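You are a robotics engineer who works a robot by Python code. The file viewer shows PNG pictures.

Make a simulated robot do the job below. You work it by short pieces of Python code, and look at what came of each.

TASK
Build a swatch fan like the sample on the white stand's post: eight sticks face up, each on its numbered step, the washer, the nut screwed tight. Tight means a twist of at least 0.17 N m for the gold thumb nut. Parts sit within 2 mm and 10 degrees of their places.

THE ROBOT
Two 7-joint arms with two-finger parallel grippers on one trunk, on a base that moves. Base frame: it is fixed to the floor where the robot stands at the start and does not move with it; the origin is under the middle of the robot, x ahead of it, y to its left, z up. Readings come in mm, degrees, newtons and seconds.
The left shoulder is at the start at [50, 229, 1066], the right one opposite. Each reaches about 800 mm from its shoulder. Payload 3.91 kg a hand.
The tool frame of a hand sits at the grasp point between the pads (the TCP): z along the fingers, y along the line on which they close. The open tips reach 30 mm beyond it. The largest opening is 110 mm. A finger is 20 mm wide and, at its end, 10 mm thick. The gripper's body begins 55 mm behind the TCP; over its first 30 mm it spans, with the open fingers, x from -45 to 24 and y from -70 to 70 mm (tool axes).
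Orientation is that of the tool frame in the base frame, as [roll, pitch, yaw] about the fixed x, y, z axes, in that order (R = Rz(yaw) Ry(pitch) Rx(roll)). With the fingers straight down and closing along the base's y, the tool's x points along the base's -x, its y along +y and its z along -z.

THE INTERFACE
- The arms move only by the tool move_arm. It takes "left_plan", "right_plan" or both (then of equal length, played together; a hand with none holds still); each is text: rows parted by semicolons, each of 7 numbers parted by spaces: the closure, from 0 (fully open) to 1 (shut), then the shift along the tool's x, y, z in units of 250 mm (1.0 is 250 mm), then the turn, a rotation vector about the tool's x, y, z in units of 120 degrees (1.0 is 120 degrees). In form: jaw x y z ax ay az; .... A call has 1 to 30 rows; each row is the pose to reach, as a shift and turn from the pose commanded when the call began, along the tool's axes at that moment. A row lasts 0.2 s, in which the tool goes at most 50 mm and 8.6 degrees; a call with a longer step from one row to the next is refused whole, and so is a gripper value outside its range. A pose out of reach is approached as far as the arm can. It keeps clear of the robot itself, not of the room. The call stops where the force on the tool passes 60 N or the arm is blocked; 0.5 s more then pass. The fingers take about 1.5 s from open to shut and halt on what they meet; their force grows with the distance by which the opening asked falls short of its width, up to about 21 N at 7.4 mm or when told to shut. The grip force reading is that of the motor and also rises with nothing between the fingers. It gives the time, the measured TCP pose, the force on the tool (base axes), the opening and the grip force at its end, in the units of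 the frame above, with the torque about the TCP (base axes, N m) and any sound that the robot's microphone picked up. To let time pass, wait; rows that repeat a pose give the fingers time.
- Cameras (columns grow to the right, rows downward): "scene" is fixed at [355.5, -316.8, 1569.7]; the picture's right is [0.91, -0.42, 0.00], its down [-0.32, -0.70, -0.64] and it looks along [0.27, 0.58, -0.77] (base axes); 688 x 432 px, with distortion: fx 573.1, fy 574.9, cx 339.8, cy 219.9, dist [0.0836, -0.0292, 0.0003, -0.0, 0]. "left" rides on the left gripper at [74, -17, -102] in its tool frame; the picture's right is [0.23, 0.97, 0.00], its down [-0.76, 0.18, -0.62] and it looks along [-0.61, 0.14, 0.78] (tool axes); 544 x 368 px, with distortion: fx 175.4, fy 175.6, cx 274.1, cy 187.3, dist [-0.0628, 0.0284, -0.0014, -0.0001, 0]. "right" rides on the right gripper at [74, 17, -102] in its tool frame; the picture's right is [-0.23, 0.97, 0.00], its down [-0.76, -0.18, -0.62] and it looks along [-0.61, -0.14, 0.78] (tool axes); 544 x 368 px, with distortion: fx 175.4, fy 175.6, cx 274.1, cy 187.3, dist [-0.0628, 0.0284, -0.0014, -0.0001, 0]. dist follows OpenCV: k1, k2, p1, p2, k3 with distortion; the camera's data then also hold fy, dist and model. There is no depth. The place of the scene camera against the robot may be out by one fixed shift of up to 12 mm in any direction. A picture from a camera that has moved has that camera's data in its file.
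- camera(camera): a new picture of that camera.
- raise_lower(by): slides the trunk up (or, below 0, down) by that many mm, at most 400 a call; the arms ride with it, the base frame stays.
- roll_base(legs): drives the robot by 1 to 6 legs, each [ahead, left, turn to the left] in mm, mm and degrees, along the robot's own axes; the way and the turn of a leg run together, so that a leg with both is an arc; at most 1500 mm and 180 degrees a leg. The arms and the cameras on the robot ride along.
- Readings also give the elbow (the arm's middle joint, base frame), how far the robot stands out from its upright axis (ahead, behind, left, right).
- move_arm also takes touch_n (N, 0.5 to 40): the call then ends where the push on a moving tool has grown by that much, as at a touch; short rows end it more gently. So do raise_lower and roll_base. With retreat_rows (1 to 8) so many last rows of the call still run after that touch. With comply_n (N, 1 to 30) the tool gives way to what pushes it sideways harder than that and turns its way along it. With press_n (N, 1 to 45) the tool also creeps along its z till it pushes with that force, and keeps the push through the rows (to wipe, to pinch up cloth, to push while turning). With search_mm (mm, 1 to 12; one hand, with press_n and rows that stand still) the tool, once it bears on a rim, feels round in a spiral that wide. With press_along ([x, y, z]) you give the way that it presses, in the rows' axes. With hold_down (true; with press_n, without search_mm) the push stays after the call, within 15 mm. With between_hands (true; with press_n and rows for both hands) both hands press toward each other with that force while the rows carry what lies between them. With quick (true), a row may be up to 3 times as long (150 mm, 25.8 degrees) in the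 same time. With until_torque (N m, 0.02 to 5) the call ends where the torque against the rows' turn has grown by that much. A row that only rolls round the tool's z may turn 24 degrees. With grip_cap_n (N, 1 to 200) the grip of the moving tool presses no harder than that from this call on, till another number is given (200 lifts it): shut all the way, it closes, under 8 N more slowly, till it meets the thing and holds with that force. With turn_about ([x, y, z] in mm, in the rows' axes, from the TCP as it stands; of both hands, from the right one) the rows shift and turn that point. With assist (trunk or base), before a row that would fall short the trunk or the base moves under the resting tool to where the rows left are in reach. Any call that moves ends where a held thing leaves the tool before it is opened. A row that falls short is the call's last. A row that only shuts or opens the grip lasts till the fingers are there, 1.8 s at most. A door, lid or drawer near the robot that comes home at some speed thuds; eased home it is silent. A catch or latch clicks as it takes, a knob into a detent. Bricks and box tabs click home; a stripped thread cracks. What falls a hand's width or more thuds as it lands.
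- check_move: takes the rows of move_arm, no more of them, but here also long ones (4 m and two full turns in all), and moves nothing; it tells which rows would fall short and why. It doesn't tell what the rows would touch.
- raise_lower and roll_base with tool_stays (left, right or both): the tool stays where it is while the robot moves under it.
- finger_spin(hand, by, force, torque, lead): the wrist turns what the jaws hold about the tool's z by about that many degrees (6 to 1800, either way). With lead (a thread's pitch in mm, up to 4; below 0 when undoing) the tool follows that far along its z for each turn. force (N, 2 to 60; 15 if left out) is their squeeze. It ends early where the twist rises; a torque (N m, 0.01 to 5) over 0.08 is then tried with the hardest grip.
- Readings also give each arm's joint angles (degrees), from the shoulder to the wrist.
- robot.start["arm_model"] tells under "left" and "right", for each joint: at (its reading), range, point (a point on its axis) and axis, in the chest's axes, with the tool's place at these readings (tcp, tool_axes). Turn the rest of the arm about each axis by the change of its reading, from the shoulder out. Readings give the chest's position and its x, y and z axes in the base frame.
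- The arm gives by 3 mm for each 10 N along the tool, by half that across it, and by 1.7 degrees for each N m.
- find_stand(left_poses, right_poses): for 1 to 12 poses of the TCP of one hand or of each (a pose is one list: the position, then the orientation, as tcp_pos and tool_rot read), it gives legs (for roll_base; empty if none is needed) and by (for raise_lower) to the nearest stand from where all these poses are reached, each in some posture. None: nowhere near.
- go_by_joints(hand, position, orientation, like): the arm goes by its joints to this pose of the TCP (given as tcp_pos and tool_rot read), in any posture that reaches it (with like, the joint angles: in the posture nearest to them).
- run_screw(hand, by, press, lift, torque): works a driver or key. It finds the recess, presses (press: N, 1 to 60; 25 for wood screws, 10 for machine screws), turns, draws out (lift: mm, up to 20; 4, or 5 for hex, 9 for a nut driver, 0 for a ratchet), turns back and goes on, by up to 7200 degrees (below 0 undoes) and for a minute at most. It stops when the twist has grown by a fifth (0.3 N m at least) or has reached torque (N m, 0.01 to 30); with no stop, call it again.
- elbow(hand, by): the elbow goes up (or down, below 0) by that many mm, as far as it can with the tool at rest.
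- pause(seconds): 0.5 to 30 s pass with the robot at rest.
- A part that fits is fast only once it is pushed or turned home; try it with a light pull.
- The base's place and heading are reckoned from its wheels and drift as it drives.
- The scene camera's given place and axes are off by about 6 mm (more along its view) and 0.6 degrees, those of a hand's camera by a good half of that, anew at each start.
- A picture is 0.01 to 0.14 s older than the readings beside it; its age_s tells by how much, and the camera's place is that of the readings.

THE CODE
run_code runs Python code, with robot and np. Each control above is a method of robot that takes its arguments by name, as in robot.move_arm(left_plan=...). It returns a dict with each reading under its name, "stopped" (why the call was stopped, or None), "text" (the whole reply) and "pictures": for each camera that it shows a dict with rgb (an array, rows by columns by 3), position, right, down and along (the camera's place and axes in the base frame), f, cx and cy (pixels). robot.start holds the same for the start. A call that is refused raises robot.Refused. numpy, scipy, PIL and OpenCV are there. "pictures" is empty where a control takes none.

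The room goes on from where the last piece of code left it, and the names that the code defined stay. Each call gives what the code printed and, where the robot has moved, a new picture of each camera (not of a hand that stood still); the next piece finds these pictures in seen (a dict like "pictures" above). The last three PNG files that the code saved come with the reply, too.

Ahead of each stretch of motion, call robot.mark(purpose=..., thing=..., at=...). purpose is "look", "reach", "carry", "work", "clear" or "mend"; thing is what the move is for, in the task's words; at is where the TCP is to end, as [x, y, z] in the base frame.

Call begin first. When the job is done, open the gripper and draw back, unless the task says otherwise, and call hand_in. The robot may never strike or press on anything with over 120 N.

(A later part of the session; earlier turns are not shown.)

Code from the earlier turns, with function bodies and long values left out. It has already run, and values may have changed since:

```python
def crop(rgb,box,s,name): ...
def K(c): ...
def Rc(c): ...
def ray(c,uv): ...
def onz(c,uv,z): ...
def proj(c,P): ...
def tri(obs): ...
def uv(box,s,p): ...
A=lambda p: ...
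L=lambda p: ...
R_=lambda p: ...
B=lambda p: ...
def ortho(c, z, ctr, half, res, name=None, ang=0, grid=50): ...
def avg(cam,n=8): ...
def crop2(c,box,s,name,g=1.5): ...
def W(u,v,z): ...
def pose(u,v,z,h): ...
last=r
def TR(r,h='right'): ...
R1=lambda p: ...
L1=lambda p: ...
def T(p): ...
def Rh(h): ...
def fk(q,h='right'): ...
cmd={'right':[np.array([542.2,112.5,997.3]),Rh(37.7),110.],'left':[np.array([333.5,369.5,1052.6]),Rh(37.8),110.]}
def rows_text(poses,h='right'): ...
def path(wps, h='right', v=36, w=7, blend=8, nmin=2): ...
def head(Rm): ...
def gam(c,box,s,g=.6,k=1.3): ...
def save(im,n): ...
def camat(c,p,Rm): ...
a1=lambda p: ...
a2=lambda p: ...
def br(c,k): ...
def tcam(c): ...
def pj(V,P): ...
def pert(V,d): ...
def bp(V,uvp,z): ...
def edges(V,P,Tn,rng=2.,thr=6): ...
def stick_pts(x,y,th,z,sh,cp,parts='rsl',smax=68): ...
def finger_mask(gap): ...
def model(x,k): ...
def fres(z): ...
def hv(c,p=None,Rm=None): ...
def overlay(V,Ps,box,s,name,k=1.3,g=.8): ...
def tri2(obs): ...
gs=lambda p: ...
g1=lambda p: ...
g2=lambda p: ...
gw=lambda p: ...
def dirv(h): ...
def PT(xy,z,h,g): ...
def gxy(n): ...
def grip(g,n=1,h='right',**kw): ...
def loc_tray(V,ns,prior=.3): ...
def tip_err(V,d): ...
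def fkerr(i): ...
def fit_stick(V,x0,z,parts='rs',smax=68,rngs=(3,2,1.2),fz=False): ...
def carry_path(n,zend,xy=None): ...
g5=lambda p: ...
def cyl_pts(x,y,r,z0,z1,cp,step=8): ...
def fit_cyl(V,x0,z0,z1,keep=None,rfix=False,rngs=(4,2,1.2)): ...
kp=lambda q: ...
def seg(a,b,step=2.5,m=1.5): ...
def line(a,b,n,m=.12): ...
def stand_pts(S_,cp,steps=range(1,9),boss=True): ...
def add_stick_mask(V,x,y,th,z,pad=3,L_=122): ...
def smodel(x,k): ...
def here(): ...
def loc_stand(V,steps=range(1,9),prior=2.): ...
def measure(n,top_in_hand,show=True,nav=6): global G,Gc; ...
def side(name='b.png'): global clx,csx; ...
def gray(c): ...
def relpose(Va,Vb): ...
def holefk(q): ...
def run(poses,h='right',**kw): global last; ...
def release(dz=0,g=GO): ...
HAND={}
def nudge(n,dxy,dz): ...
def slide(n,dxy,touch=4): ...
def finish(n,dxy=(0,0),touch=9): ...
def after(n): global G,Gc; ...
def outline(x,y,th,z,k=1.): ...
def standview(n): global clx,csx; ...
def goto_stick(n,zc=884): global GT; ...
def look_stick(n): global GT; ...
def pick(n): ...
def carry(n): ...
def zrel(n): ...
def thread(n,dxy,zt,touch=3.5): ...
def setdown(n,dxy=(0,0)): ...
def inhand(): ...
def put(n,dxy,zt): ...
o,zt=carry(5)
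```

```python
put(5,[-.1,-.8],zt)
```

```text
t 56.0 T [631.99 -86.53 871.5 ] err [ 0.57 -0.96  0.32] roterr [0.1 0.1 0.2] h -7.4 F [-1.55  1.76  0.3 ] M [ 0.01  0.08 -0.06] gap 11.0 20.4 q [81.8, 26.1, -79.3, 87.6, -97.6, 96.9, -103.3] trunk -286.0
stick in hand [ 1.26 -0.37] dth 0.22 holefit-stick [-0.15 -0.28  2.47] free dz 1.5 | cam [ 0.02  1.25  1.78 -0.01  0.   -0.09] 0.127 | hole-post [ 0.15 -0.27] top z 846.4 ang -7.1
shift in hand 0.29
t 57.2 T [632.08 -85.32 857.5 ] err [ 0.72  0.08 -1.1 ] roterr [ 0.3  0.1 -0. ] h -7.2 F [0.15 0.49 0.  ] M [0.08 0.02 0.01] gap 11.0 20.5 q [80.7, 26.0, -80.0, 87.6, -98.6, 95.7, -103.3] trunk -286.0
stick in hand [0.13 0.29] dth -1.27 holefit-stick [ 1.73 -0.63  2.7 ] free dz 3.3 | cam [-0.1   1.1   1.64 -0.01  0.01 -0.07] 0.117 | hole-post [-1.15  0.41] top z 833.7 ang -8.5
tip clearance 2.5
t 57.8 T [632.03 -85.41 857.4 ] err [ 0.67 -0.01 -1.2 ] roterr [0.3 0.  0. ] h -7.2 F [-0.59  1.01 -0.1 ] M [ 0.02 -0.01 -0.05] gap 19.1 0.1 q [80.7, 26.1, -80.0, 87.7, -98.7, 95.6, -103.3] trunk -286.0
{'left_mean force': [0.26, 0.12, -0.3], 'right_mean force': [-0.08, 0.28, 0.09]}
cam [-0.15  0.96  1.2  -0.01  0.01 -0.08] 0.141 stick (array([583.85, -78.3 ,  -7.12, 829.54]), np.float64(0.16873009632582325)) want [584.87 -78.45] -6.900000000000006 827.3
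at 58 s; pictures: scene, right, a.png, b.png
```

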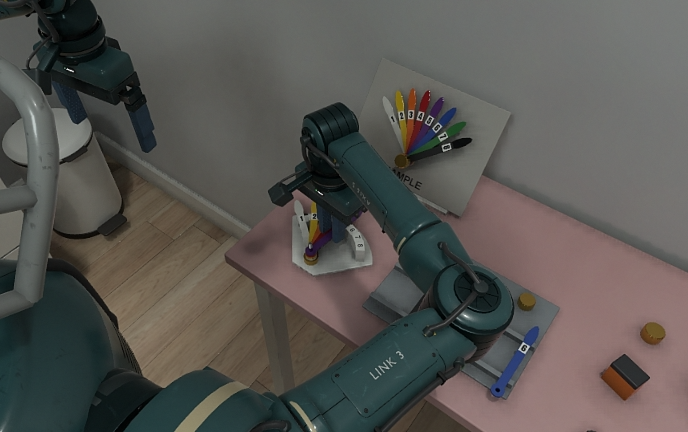

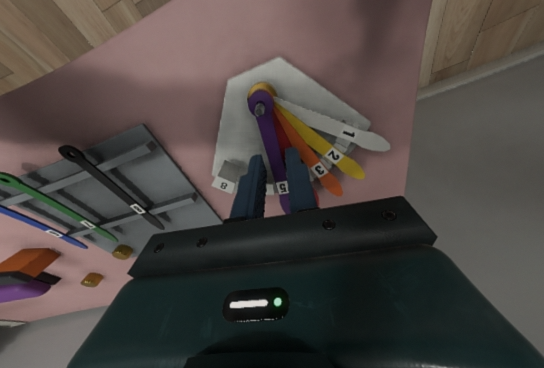

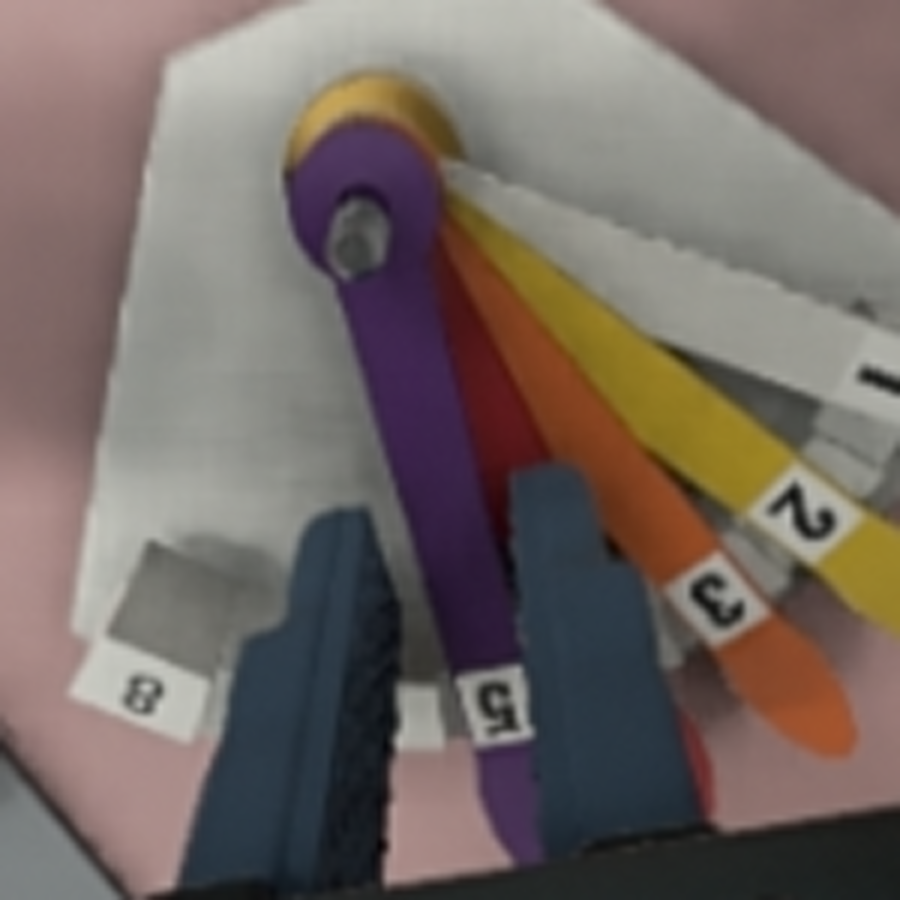

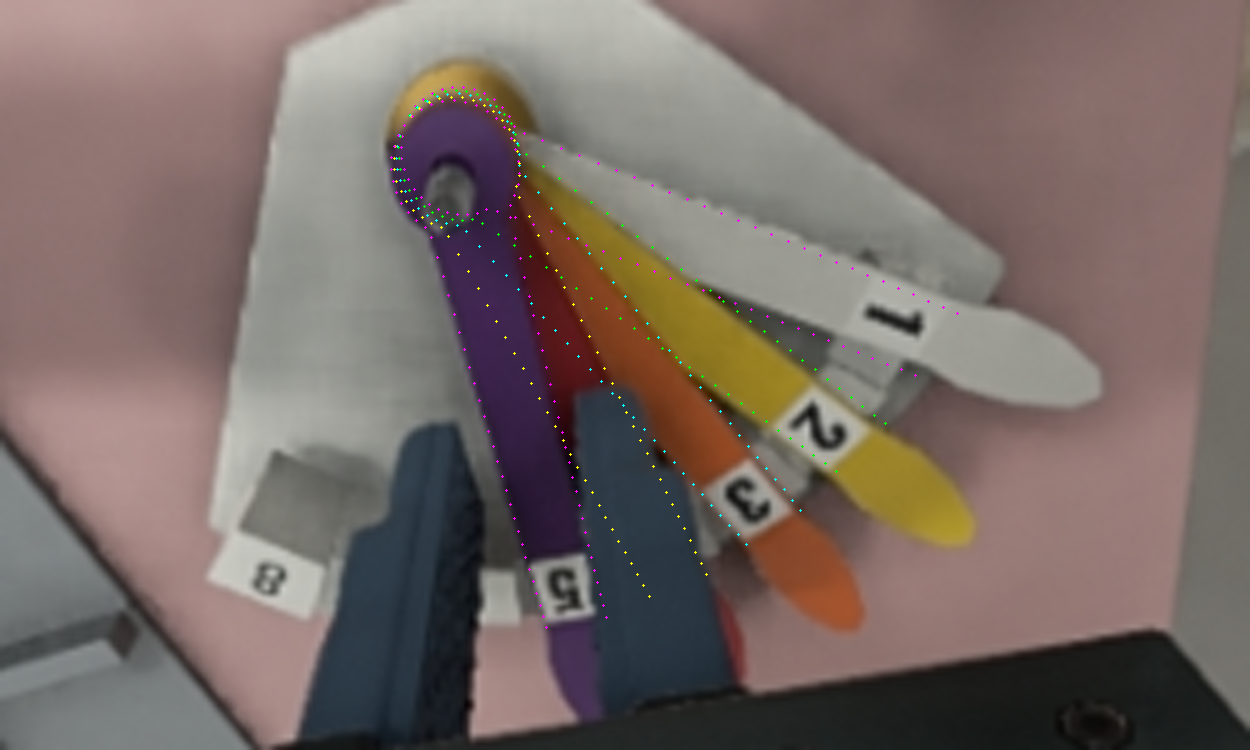

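```python
ZG=842.0;SOFF=np.array([.3,-1.0]);TOFF=np.array([-.2,-.8])
te=goto_stick(6,zc=888);standview(5)
assert abs(HAND[6]['l'])<2.5
pick(6);o,zt=carry(6);side()
```

```text
t 61.2 T [ 608.75 -419.47  844.4 ] err [-0.41  0.85  2.4 ] roterr [-0.    0.3   0.23] h -1.8 F [ 0.62 -0.11 -0.5 ] M [ 0.01  0.02 -0.03] gap 19.1 0.0 q [72.2, 76.0, -75.0, 99.8, -94.4, 88.7, -145.9] trunk -286.0
tray cam [ 0.79  0.9   1.84  0.17  0.35 -0.21] 0.124 tip err [-0.1   1.03  1.33] top by tray 27.45 {'top': np.float64(27.14), 'r': np.float64(47.76), 'l': np.float64(0.22), 'dth': np.float64(0.42)}
t 61.9 T [ 609.31 -421.15  842.8 ] err [ 0.15 -0.83  2.03] roterr [-0.    0.3   0.23] h -1.8 F [0.95 0.28 0.6 ] M [-0.02 -0.01  0.02] gap 11.2 20.9 q [72.1, 75.9, -75.0, 99.8, -94.5, 88.6, -145.8] trunk -286.0
{'top': 25.8, 'r': 47.85, 'l': 0.16, 'dth': 0.37} 0.10437613263162157
t 65.4 T [630.81 -96.6  879.5 ] err [0.98 0.05 1.1 ] roterr [ 0.1  -0.   -0.05] h -21.2 F [ 0.14  0.26 -0.4 ] M [-0.05 -0.02  0.  ] gap 11.1 20.6 q [82.1, 28.0, -78.3, 89.5, -97.2, 97.9, -89.5] trunk -286.0
(array([ 0.68, -0.76,  1.05]), array([-0.09, -0.07,  0.03]))
stick in hand [ 0.04 -0.14] dth 0.22 holefit-stick [ 0.18 -0.22  3.03] free dz 0.2 | cam [ 0.88  1.05  1.43  0.    0.   -0.06] 0.182 | hole-post [1.1  0.09] top z 854.0 ang -21.1
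at 65 s; pictures: scene, right, c.png, a.png, b.png
```

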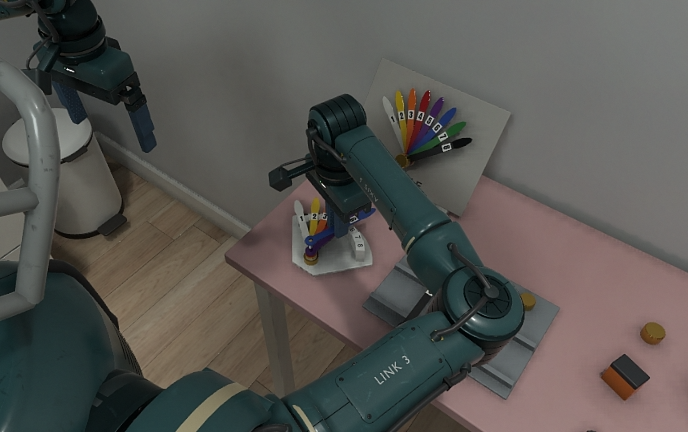

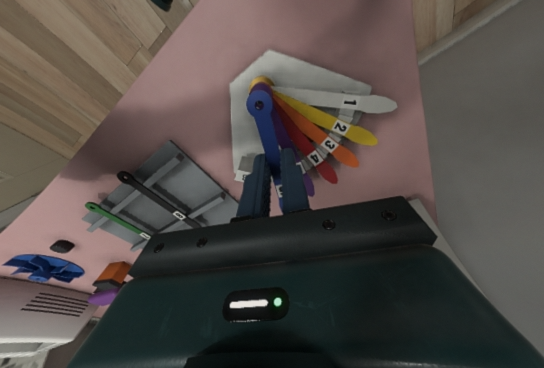

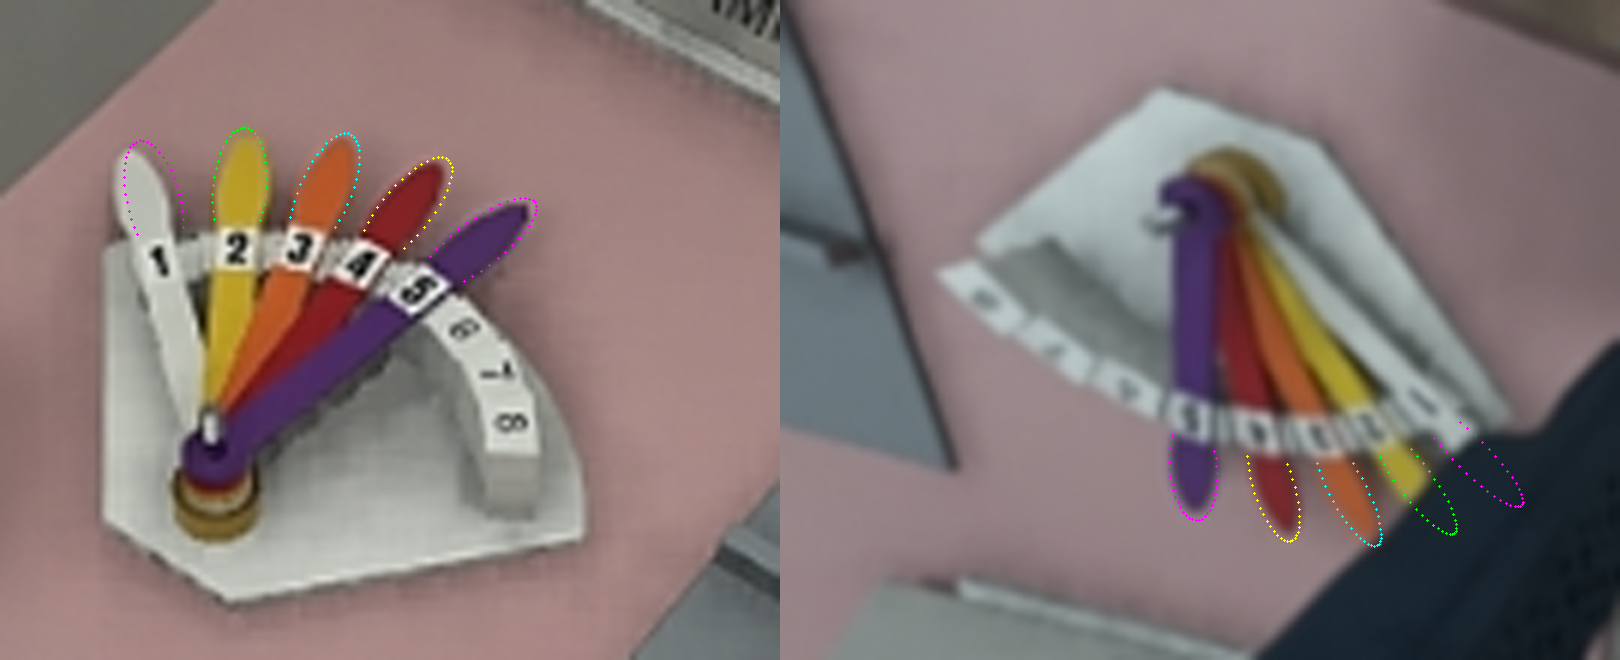

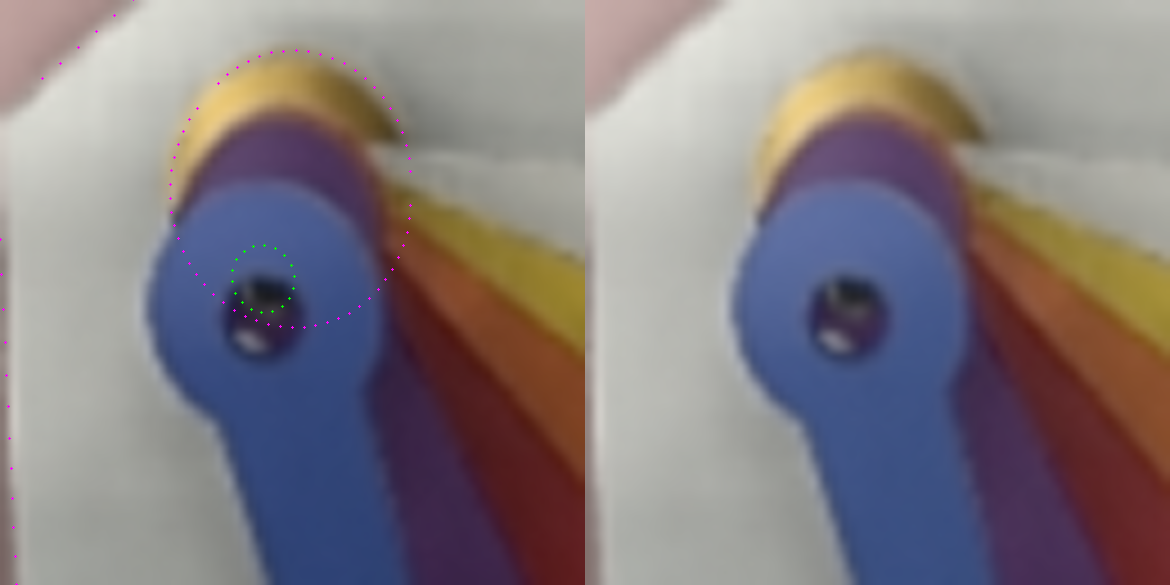

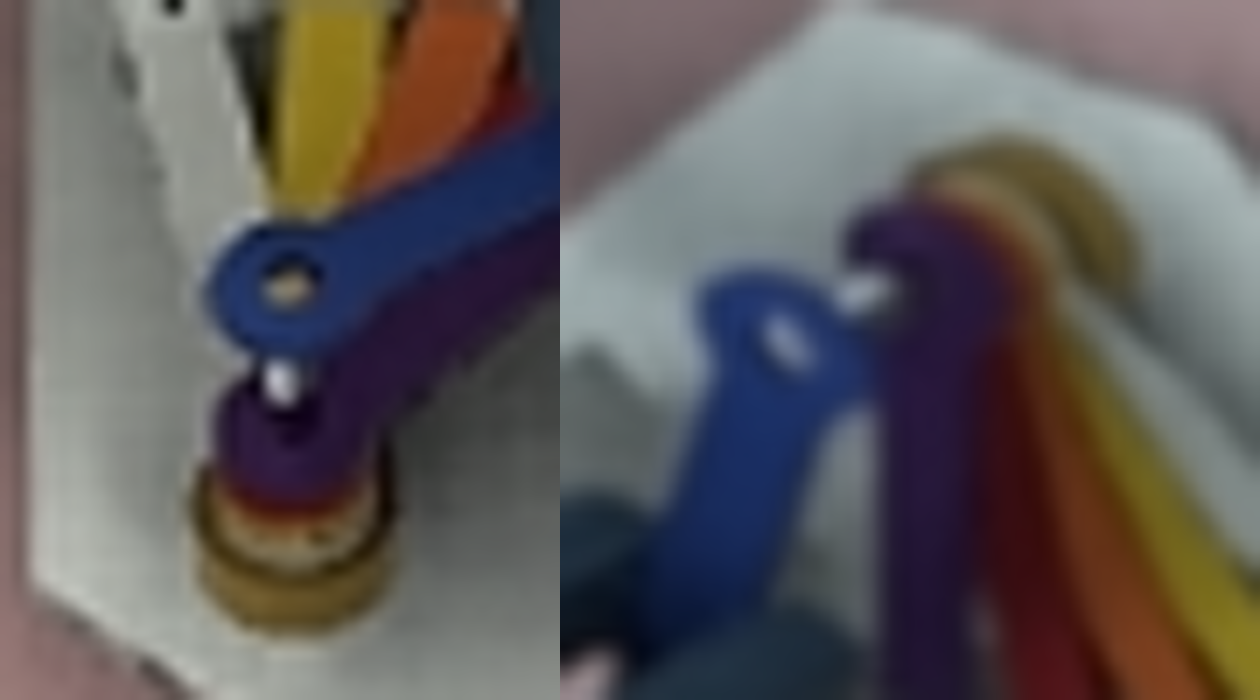

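```python
put(6,[-.55,.1],zt)
```

```text
t 67.1 T [630.54 -96.68 870.3 ] err [ 1.26 -0.13  0.43] roterr [ 0.   -0.   -0.15] h -21.1 F [-0.49 -0.07 -0.2 ] M [-0.03  0.04  0.06] gap 11.1 21.1 q [81.3, 28.0, -78.8, 89.6, -97.9, 97.0, -89.5] trunk -286.0
stick in hand [-0.17 -0.13] dth 0.45 holefit-stick [-0.02 -0.56  2.93] free dz 0.5 | cam [ 0.39  1.67  0.02 -0.    0.    0.08] 0.177 | hole-post [-0.08  0.86] top z 844.1 ang -20.7
shift in hand 0.27
t 68.2 T [629.93 -96.12 861.7 ] err [0.63 0.66 0.25] roterr [ 0.   -0.   -0.15] h -21.1 F [ 0.53 -0.06  0.4 ] M [-0.01 -0.02 -0.02] gap 11.1 20.9 q [80.5, 28.1, -79.2, 89.7, -98.6, 96.2, -89.5] trunk -286.0
stick in hand [-0.04 -0.21] dth 0.40 holefit-stick [-0.24  0.02  2.62] free dz -0.0 | cam [ 0.19  1.79  0.87 -0.    0.    0.12] 0.126 | hole-post [-0.11  0.69] top z 836.5 ang -20.7
tip clearance 1.8
t 68.8 T [629.88 -96.2  861.6 ] err [0.58 0.57 0.15] roterr [ 0.   -0.   -0.05] h -21.2 F [-0.68 -0.2   0.  ] M [0.01 0.   0.  ] gap 19.0 0.0 q [80.5, 28.1, -79.2, 89.7, -98.6, 96.2, -89.5] trunk -286.0
{'left_mean force': [0.21, -0.09, 0.04], 'right_mean force': [-0.55, 0.23, -0.18]}
cam [ 0.23  1.83  0.62 -0.    0.    0.06] 0.119 stick (array([584.29, -77.42, -20.97, 831.97]), np.float64(0.20797771500878226)) want [584.87 -78.45] -20.950000000000003 830.0999999999999
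at 69 s; pictures: scene, right, a.png, b.png
```

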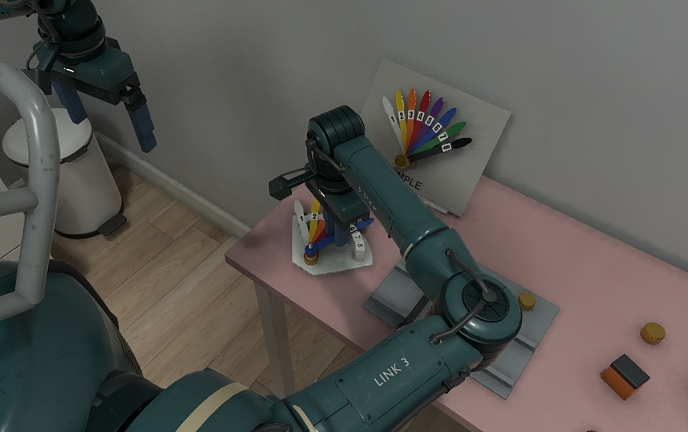

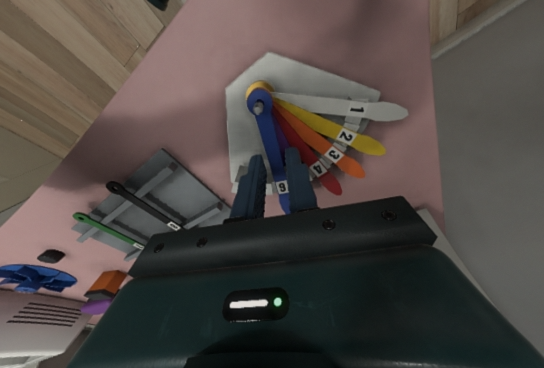

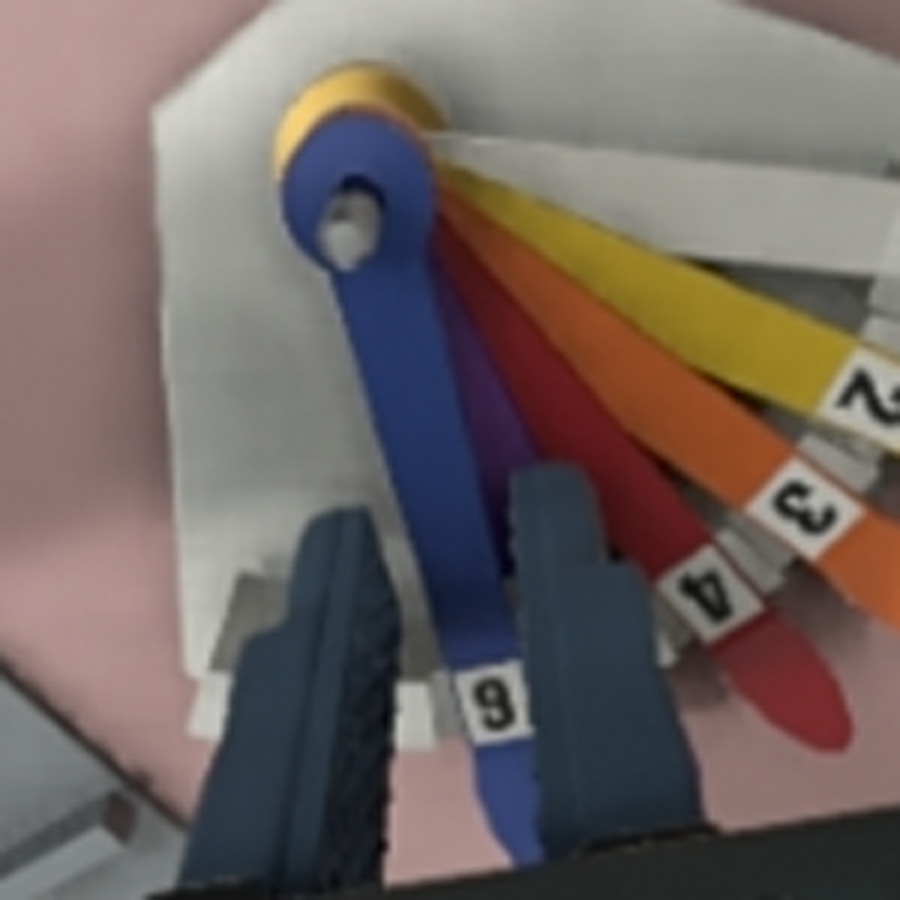

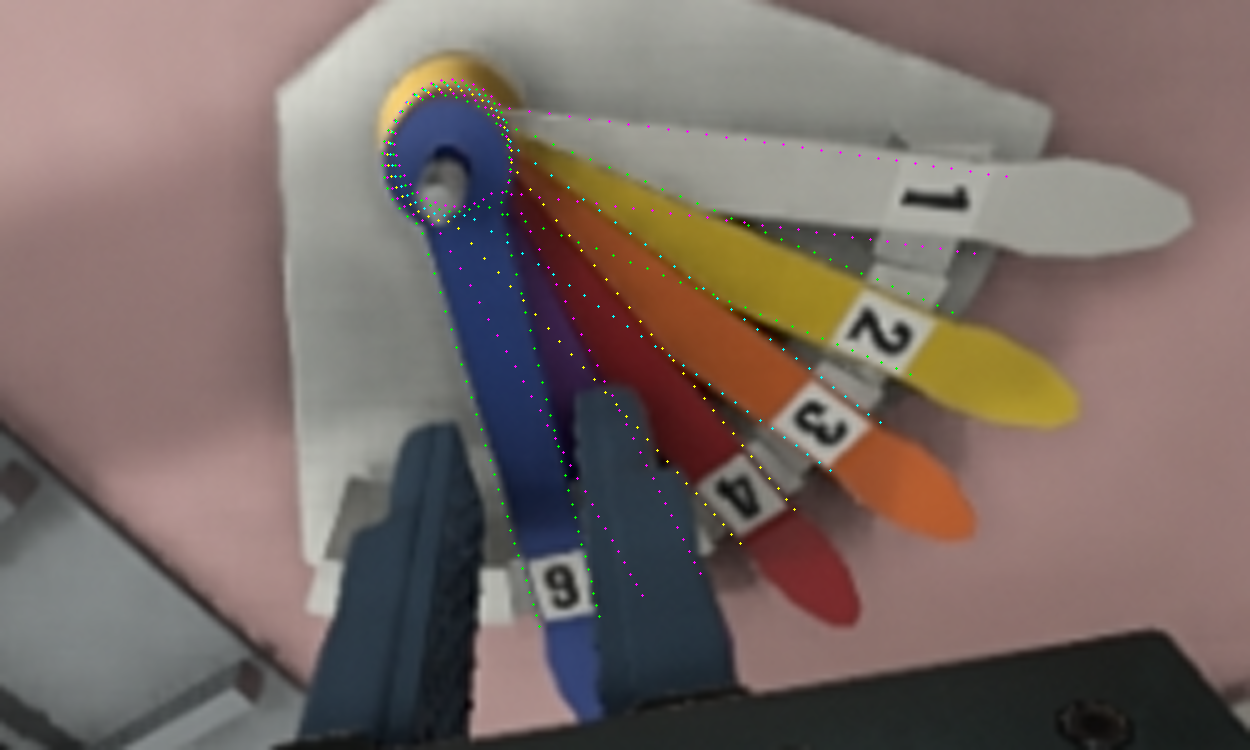

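```python
G6after=Gc
ZG=841.4;SOFF=np.array([-.2,-1.15])
te=goto_stick(7,zc=888);standview(6);GT7=GT
assert abs(HAND[7]['l'])<2.5
pick(7);o,zt=carry(7);side()
```

```text
t 71.9 T [ 610.86 -359.18  840.8 ] err [-0.36 -0.03 -0.6 ] roterr [-0.2   0.1   0.23] h -0.4 F [ 0.51  0.52 -0.1 ] M [-0.02  0.03  0.  ] gap 19.0 0.0 q [77.6, 69.7, -80.2, 103.3, -94.4, 89.1, -137.4] trunk -286.0
tray cam [-0.3  -0.66  0.73  0.31  0.01 -0.13] 0.124 tip err [-0.36 -0.11  0.62] top by tray 26.14 {'top': np.float64(26.0), 'r': np.float64(47.38), 'l': np.float64(-1.05), 'dth': np.float64(0.64)}
t 72.4 T [ 610.9  -359.31  841.  ] err [-0.32 -0.17 -0.4 ] roterr [-0.1   0.1   0.23] h -0.4 F [ 0.41 -0.91  0.5 ] M [-0.02  0.01 -0.02] gap 11.2 21.0 q [77.6, 69.7, -80.2, 103.3, -94.4, 89.1, -137.5] trunk -282.0
{'left_mean force': [-0.13, 0.06, 0.14], 'right_mean force': [-0.19, 0.14, -0.01]}
{'top': 26.0, 'r': 48.23, 'l': 0.55, 'dth': 0.73} 0.08082512135644927
t 75.7 T [ 623.16 -108.48  878.  ] err [-1.2  -1.46 -0.6 ] roterr [ 0.  -0.2  0.3] h -35.6 F [ 0.09 -0.05  0.2 ] M [ 0.01 -0.   -0.01] gap 11.1 21.2 q [83.8, 30.6, -80.5, 92.6, -95.2, 96.6, -74.2] trunk -282.0
(array([-1.19, -0.96, -0.99]), array([-0.1 , -0.1 , -0.26]))
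stick in hand [-0.39 -0.38] dth 0.89 holefit-stick [-0.02 -0.24  3.08] free dz 0.8 | cam [-0.69  1.32 -1.44  0.    0.   -0.07] 0.107 | hole-post [-0.8   0.09] top z 851.2 ang -34.5
at 76 s; pictures: scene, right, c.png, a.png, b.png
```

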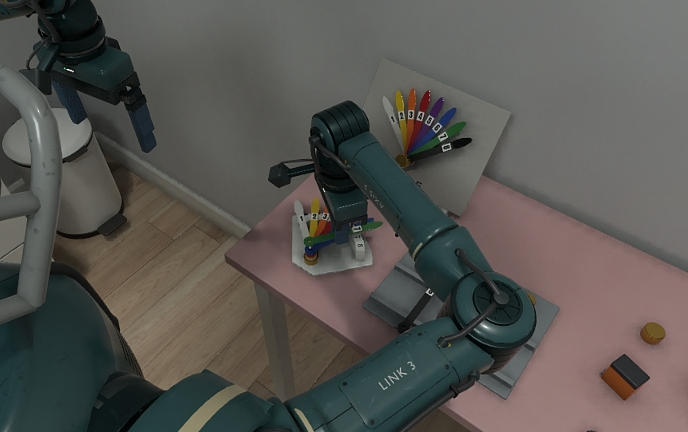

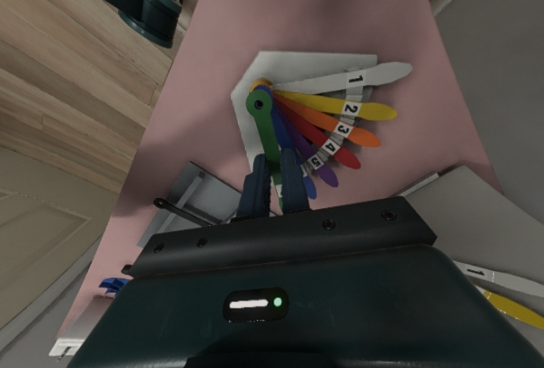

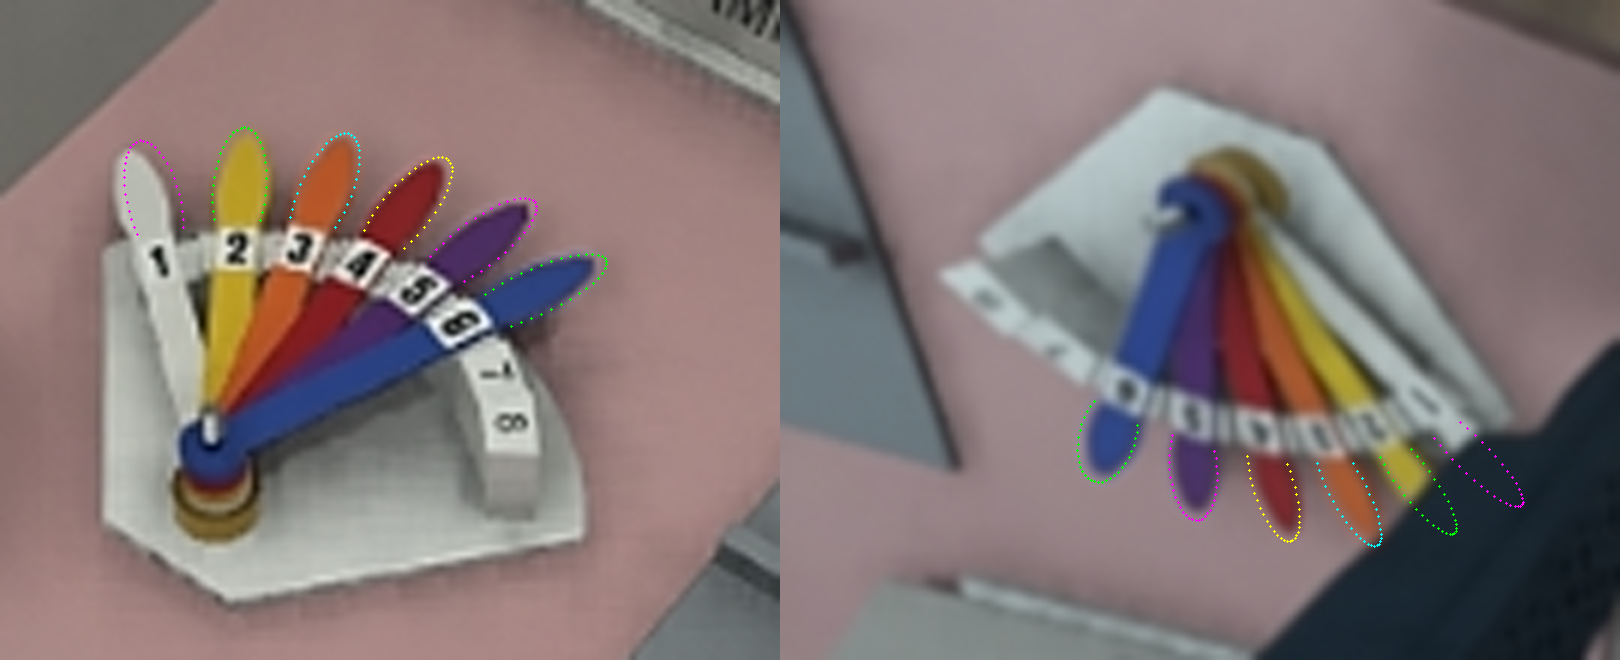

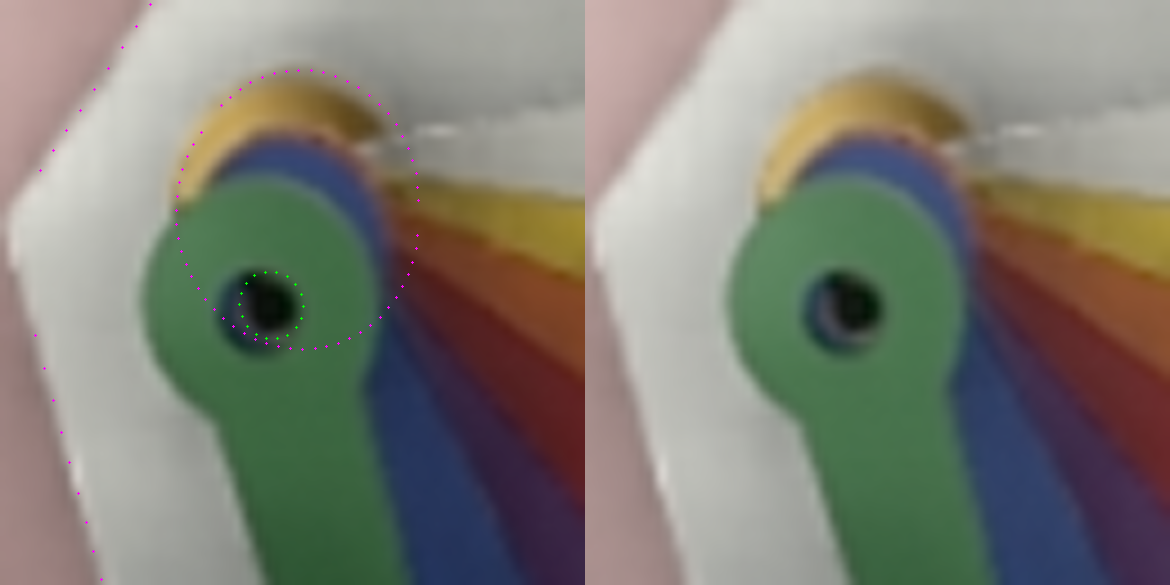

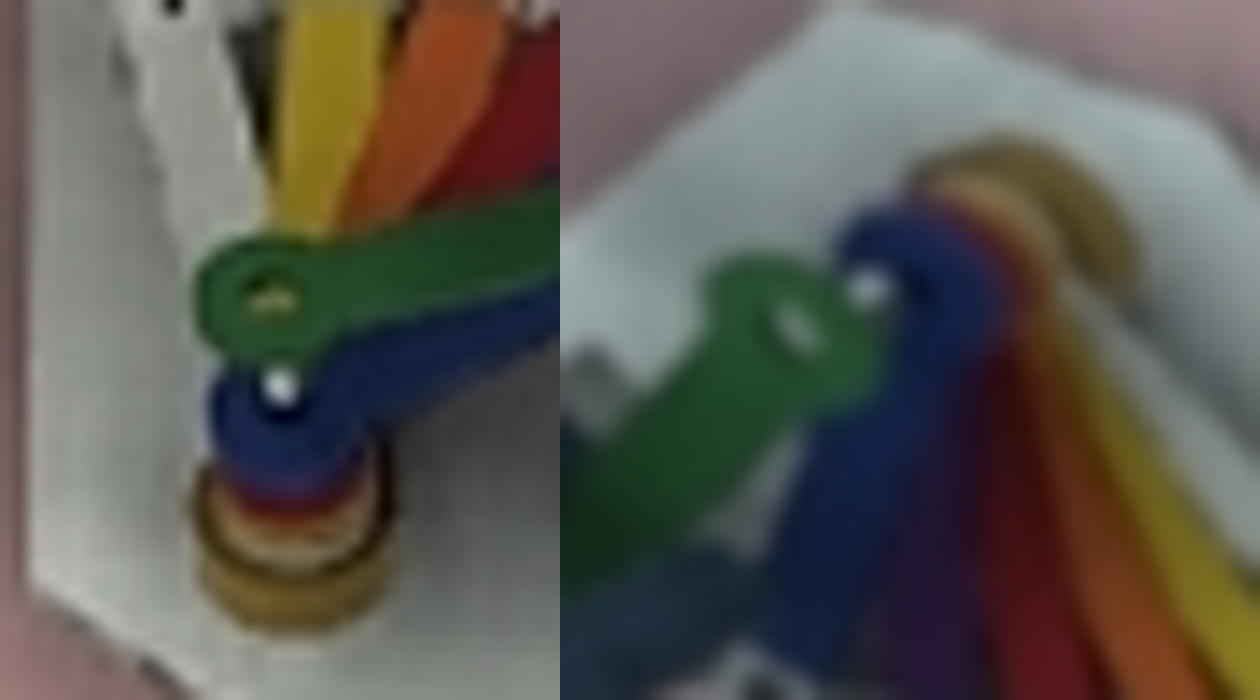

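```python
G7h=Gc
put(7,[.55,.15],zt+.8)
```

```text
STOPPED stopped in row 5 (right hand): the force on the tool changed by as much as was asked; the commanded pose now lies on the row's line, as far along as the tool got
t 77.5 T [ 624.69 -107.15  873.6 ] err [-0.22 -0.28  0.  ] roterr [ 0.  -0.1  0.2] h -35.5 F [0.46 0.21 0.2 ] M [0.02 0.01 0.01] gap 11.1 21.1 q [83.5, 30.4, -80.6, 92.1, -95.3, 96.3, -74.7] trunk -282.0
stick in hand [-0.36 -0.29] dth 0.46 holefit-stick [ 0.01 -0.21  3.06] free dz 0.8 | cam [-0.48  1.75  0.05  0.    0.   -0.01] 0.129 | hole-post [0.01 0.77] top z 847.6 ang -34.8
shift in hand 0.35
Traceback (most recent call last):
  File "code50", line 2, in <module>
    put(7,[.55,.15],zt+.8)
    ~~~^^^^^^^^^^^^^^^^^^^
  File "code44", line 7, in put
    assert last['stopped'] is None and abs(dr)<.55 and last['right_wrist_force'][2]<1.8 and np.linalg.norm(o-[0,.2])<1.0
           ^^^^^^^^^^^^^^^^^^^^^^^^^^^^^^^^^^^^^^^^^^^^^^^^^^^^^^^^^^^^^^^^^^^^^^^^^^^^^^^^^^^^^^^^^^^^^^^^^^^^^^^^^^^^^
AssertionError
at 78 s; pictures: scene, right, a.png
```

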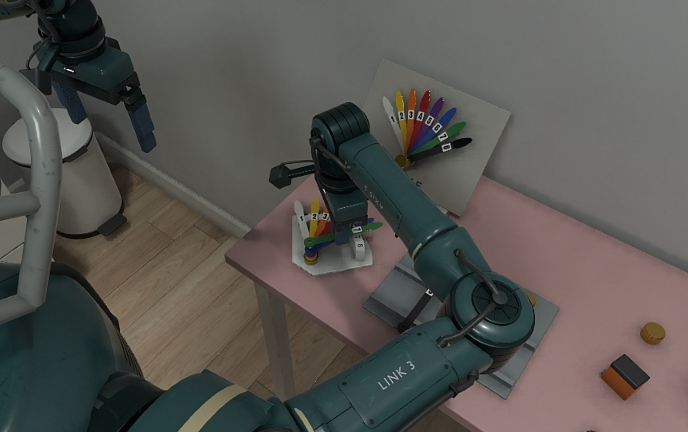

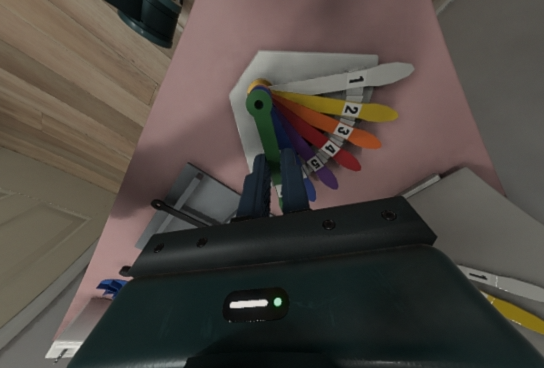

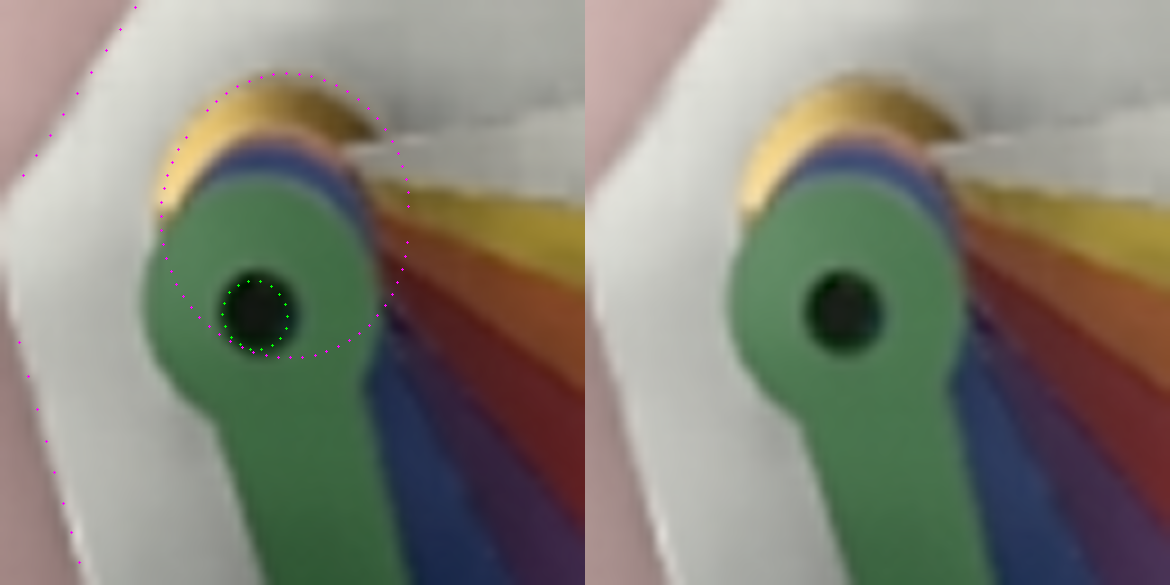

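```python
setdown(7,(-.1,-.1))
```

```text
t 78.6 T [ 625.03 -107.57  865.1 ] err [ 0.22 -0.6   0.8 ] roterr [ 0.1  0.2 -0.1] h -35.2 F [-0.89 -2.25  0.  ] M [-0.04  0.02  0.09] gap 11.1 21.0 q [82.7, 30.4, -81.1, 91.9, -96.0, 95.5, -75.0] trunk -282.0
stick in hand [-0.5  -0.58] dth 0.79 holefit-stick [ 0.29 -1.1   2.94] free dz 2.2 | cam [-0.37  1.32  0.49  0.    0.    0.19] 0.1 | hole-post [-0.02 -0.  ] top z 838.8 ang -34.3
tip clearance 1.4
t 79.2 T [ 625.09 -107.26  865.1 ] err [ 0.28 -0.29  0.8 ] roterr [ 0.1  0.2 -0.1] h -35.2 F [-0.65  0.7  -0.1 ] M [-0.02 -0.04 -0.03] gap 19.1 0.1 q [82.7, 30.4, -81.1, 91.9, -96.0, 95.4, -75.1] trunk -282.0
{'left_mean force': [-0.38, 0.02, 0.12], 'right_mean force': [-0.16, -0.21, 0.3]}
cam [-0.37  1.7   0.53  0.    0.    0.26] 0.106 stick (array([584.5 , -78.55, -33.7 , 832.49]), np.float64(0.12280784261924252)) want [584.87 -78.45] -35.000000000000014 832.9
at 79 s; pictures: scene, right, a.png, b.png
```

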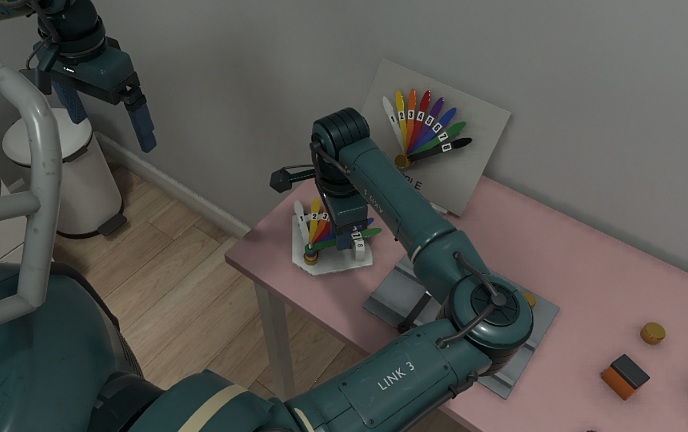

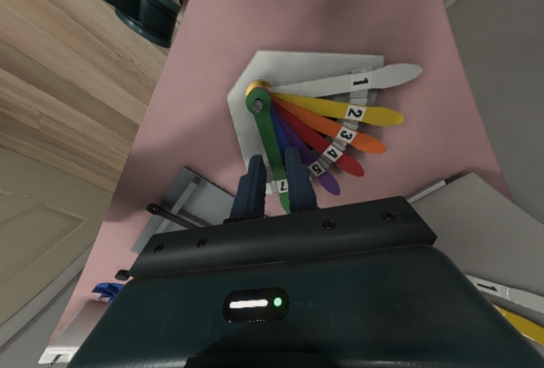

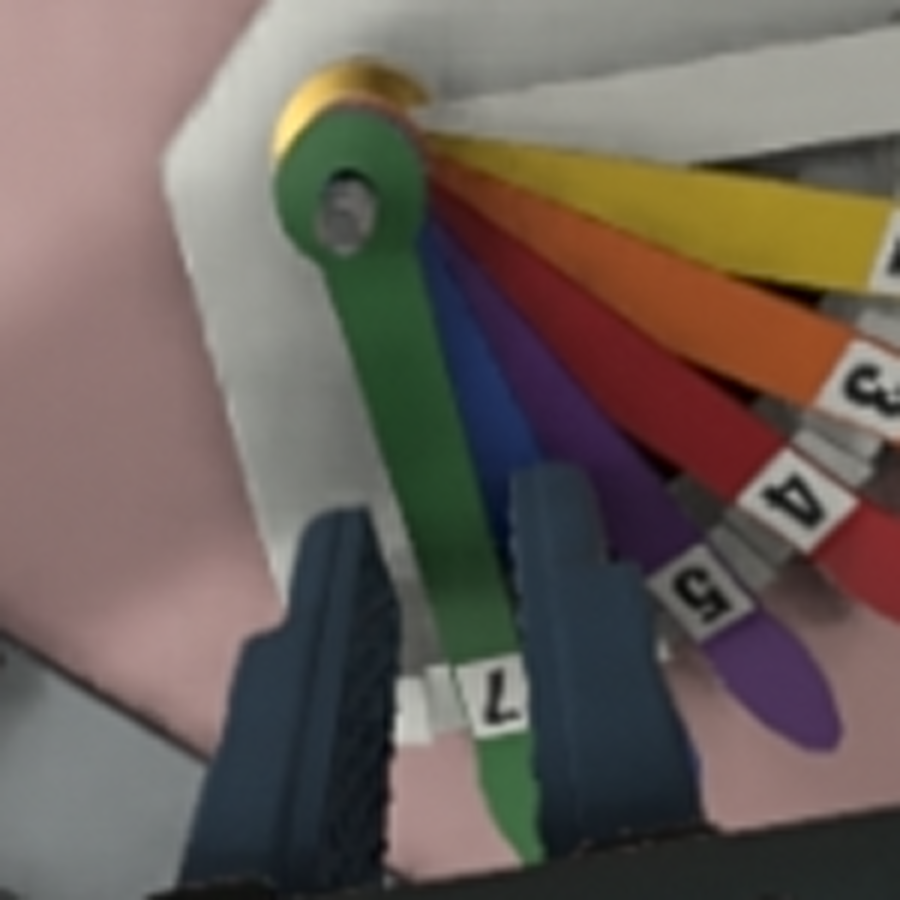

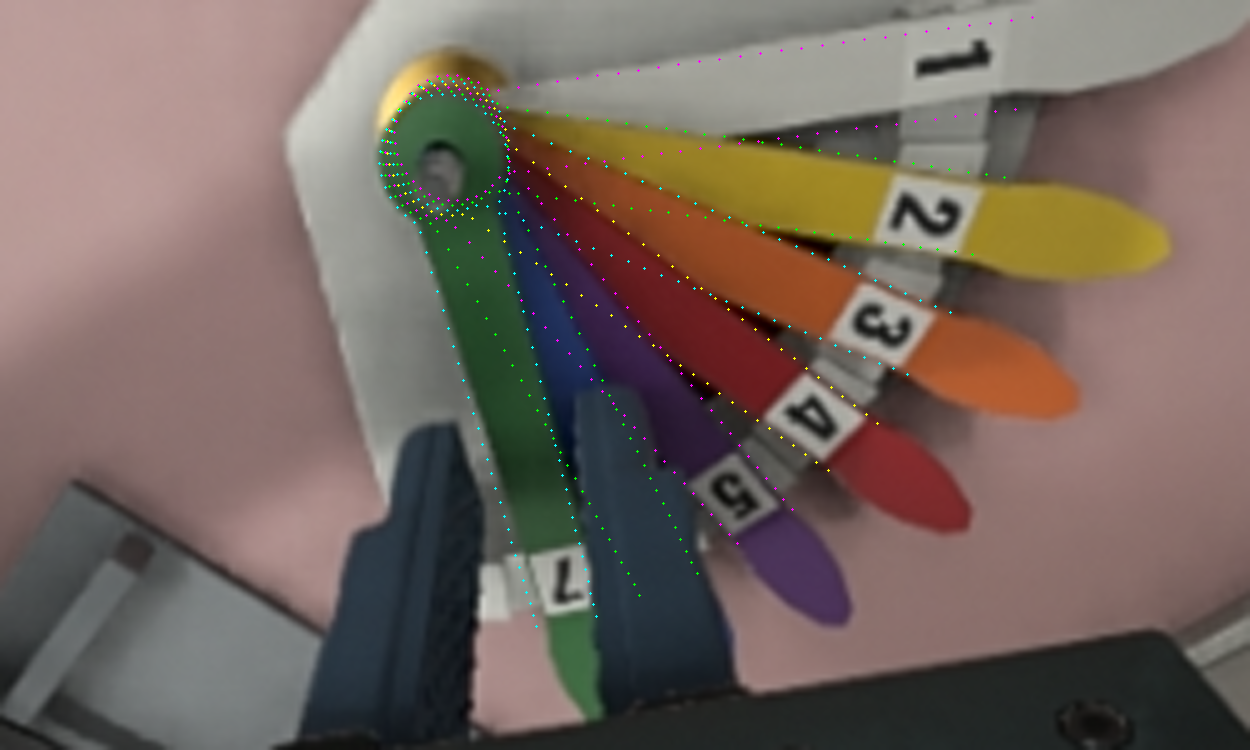

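```python
G7after=Gc
ZG=841.2;SOFF=np.array([.2,-1.1]);TOFF=np.array([0,-.3])
te=goto_stick(8,zc=888);standview(7);GT8=GT;te8=te
assert abs(HAND[8]['l'])<2.5
pick(8);o,zt=carry(8);side()
```

```text
t 81.5 T [ 611.11 -269.81  842.2 ] err [-0.39 -1.35  1.  ] roterr [-0.2   0.1   0.14] h -0.1 F [ 0.66  0.78 -0.1 ] M [ 0.01 -0.02  0.02] gap 19.1 0.1 q [77.7, 57.8, -79.8, 105.1, -96.3, 91.2, -124.2] trunk -282.0
tray cam [-0.6   0.43  0.26  0.   -0.   -0.07] 0.105 tip err [-0.62  0.34  0.26] top by tray 25.58 {'top': np.float64(25.62), 'r': np.float64(47.38), 'l': np.float64(-0.12), 'dth': np.float64(0.72)}
t 82.1 T [ 611.33 -269.82  842.3 ] err [-0.17 -1.35  1.1 ] roterr [-0.3  -0.2   0.14] h -0.1 F [ 0.25 -0.37  0.8 ] M [ 0.02 -0.03 -0.02] gap 11.1 20.7 q [77.7, 57.8, -79.8, 105.1, -96.3, 91.2, -124.2] trunk -282.0
{'left_mean force': [-0.11, 0.03, -0.24], 'right_mean force': [0.24, -0.15, 0.07]}
{'top': 25.62, 'r': 47.47, 'l': 0.25, 'dth': 0.6} 0.08772449140082979
t 84.8 T [ 615.47 -114.42  880.5 ] err [-0.72  0.98  2.28] roterr [-0.2  -0.1  -0.15] h -49.2 F [-0.02 -0.67  0.1 ] M [-0.   -0.01  0.04] gap 11.0 21.1 q [84.0, 32.2, -80.3, 95.2, -94.6, 97.0, -59.6] trunk -282.0
(array([-0.82,  1.  ,  2.92]), array([-0.13, -0.07,  0.23]))
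stick in hand [ 0.34 -0.75] dth 0.37 holefit-stick [-0.46 -0.21  2.18] free dz -1.1 | cam [-0.01  2.61  0.66 -0.    0.    0.3 ] 0.099 | hole-post [0.54 1.35] top z 853.3 ang -48.7
at 85 s; pictures: scene, right, c.png, a.png, b.png
```

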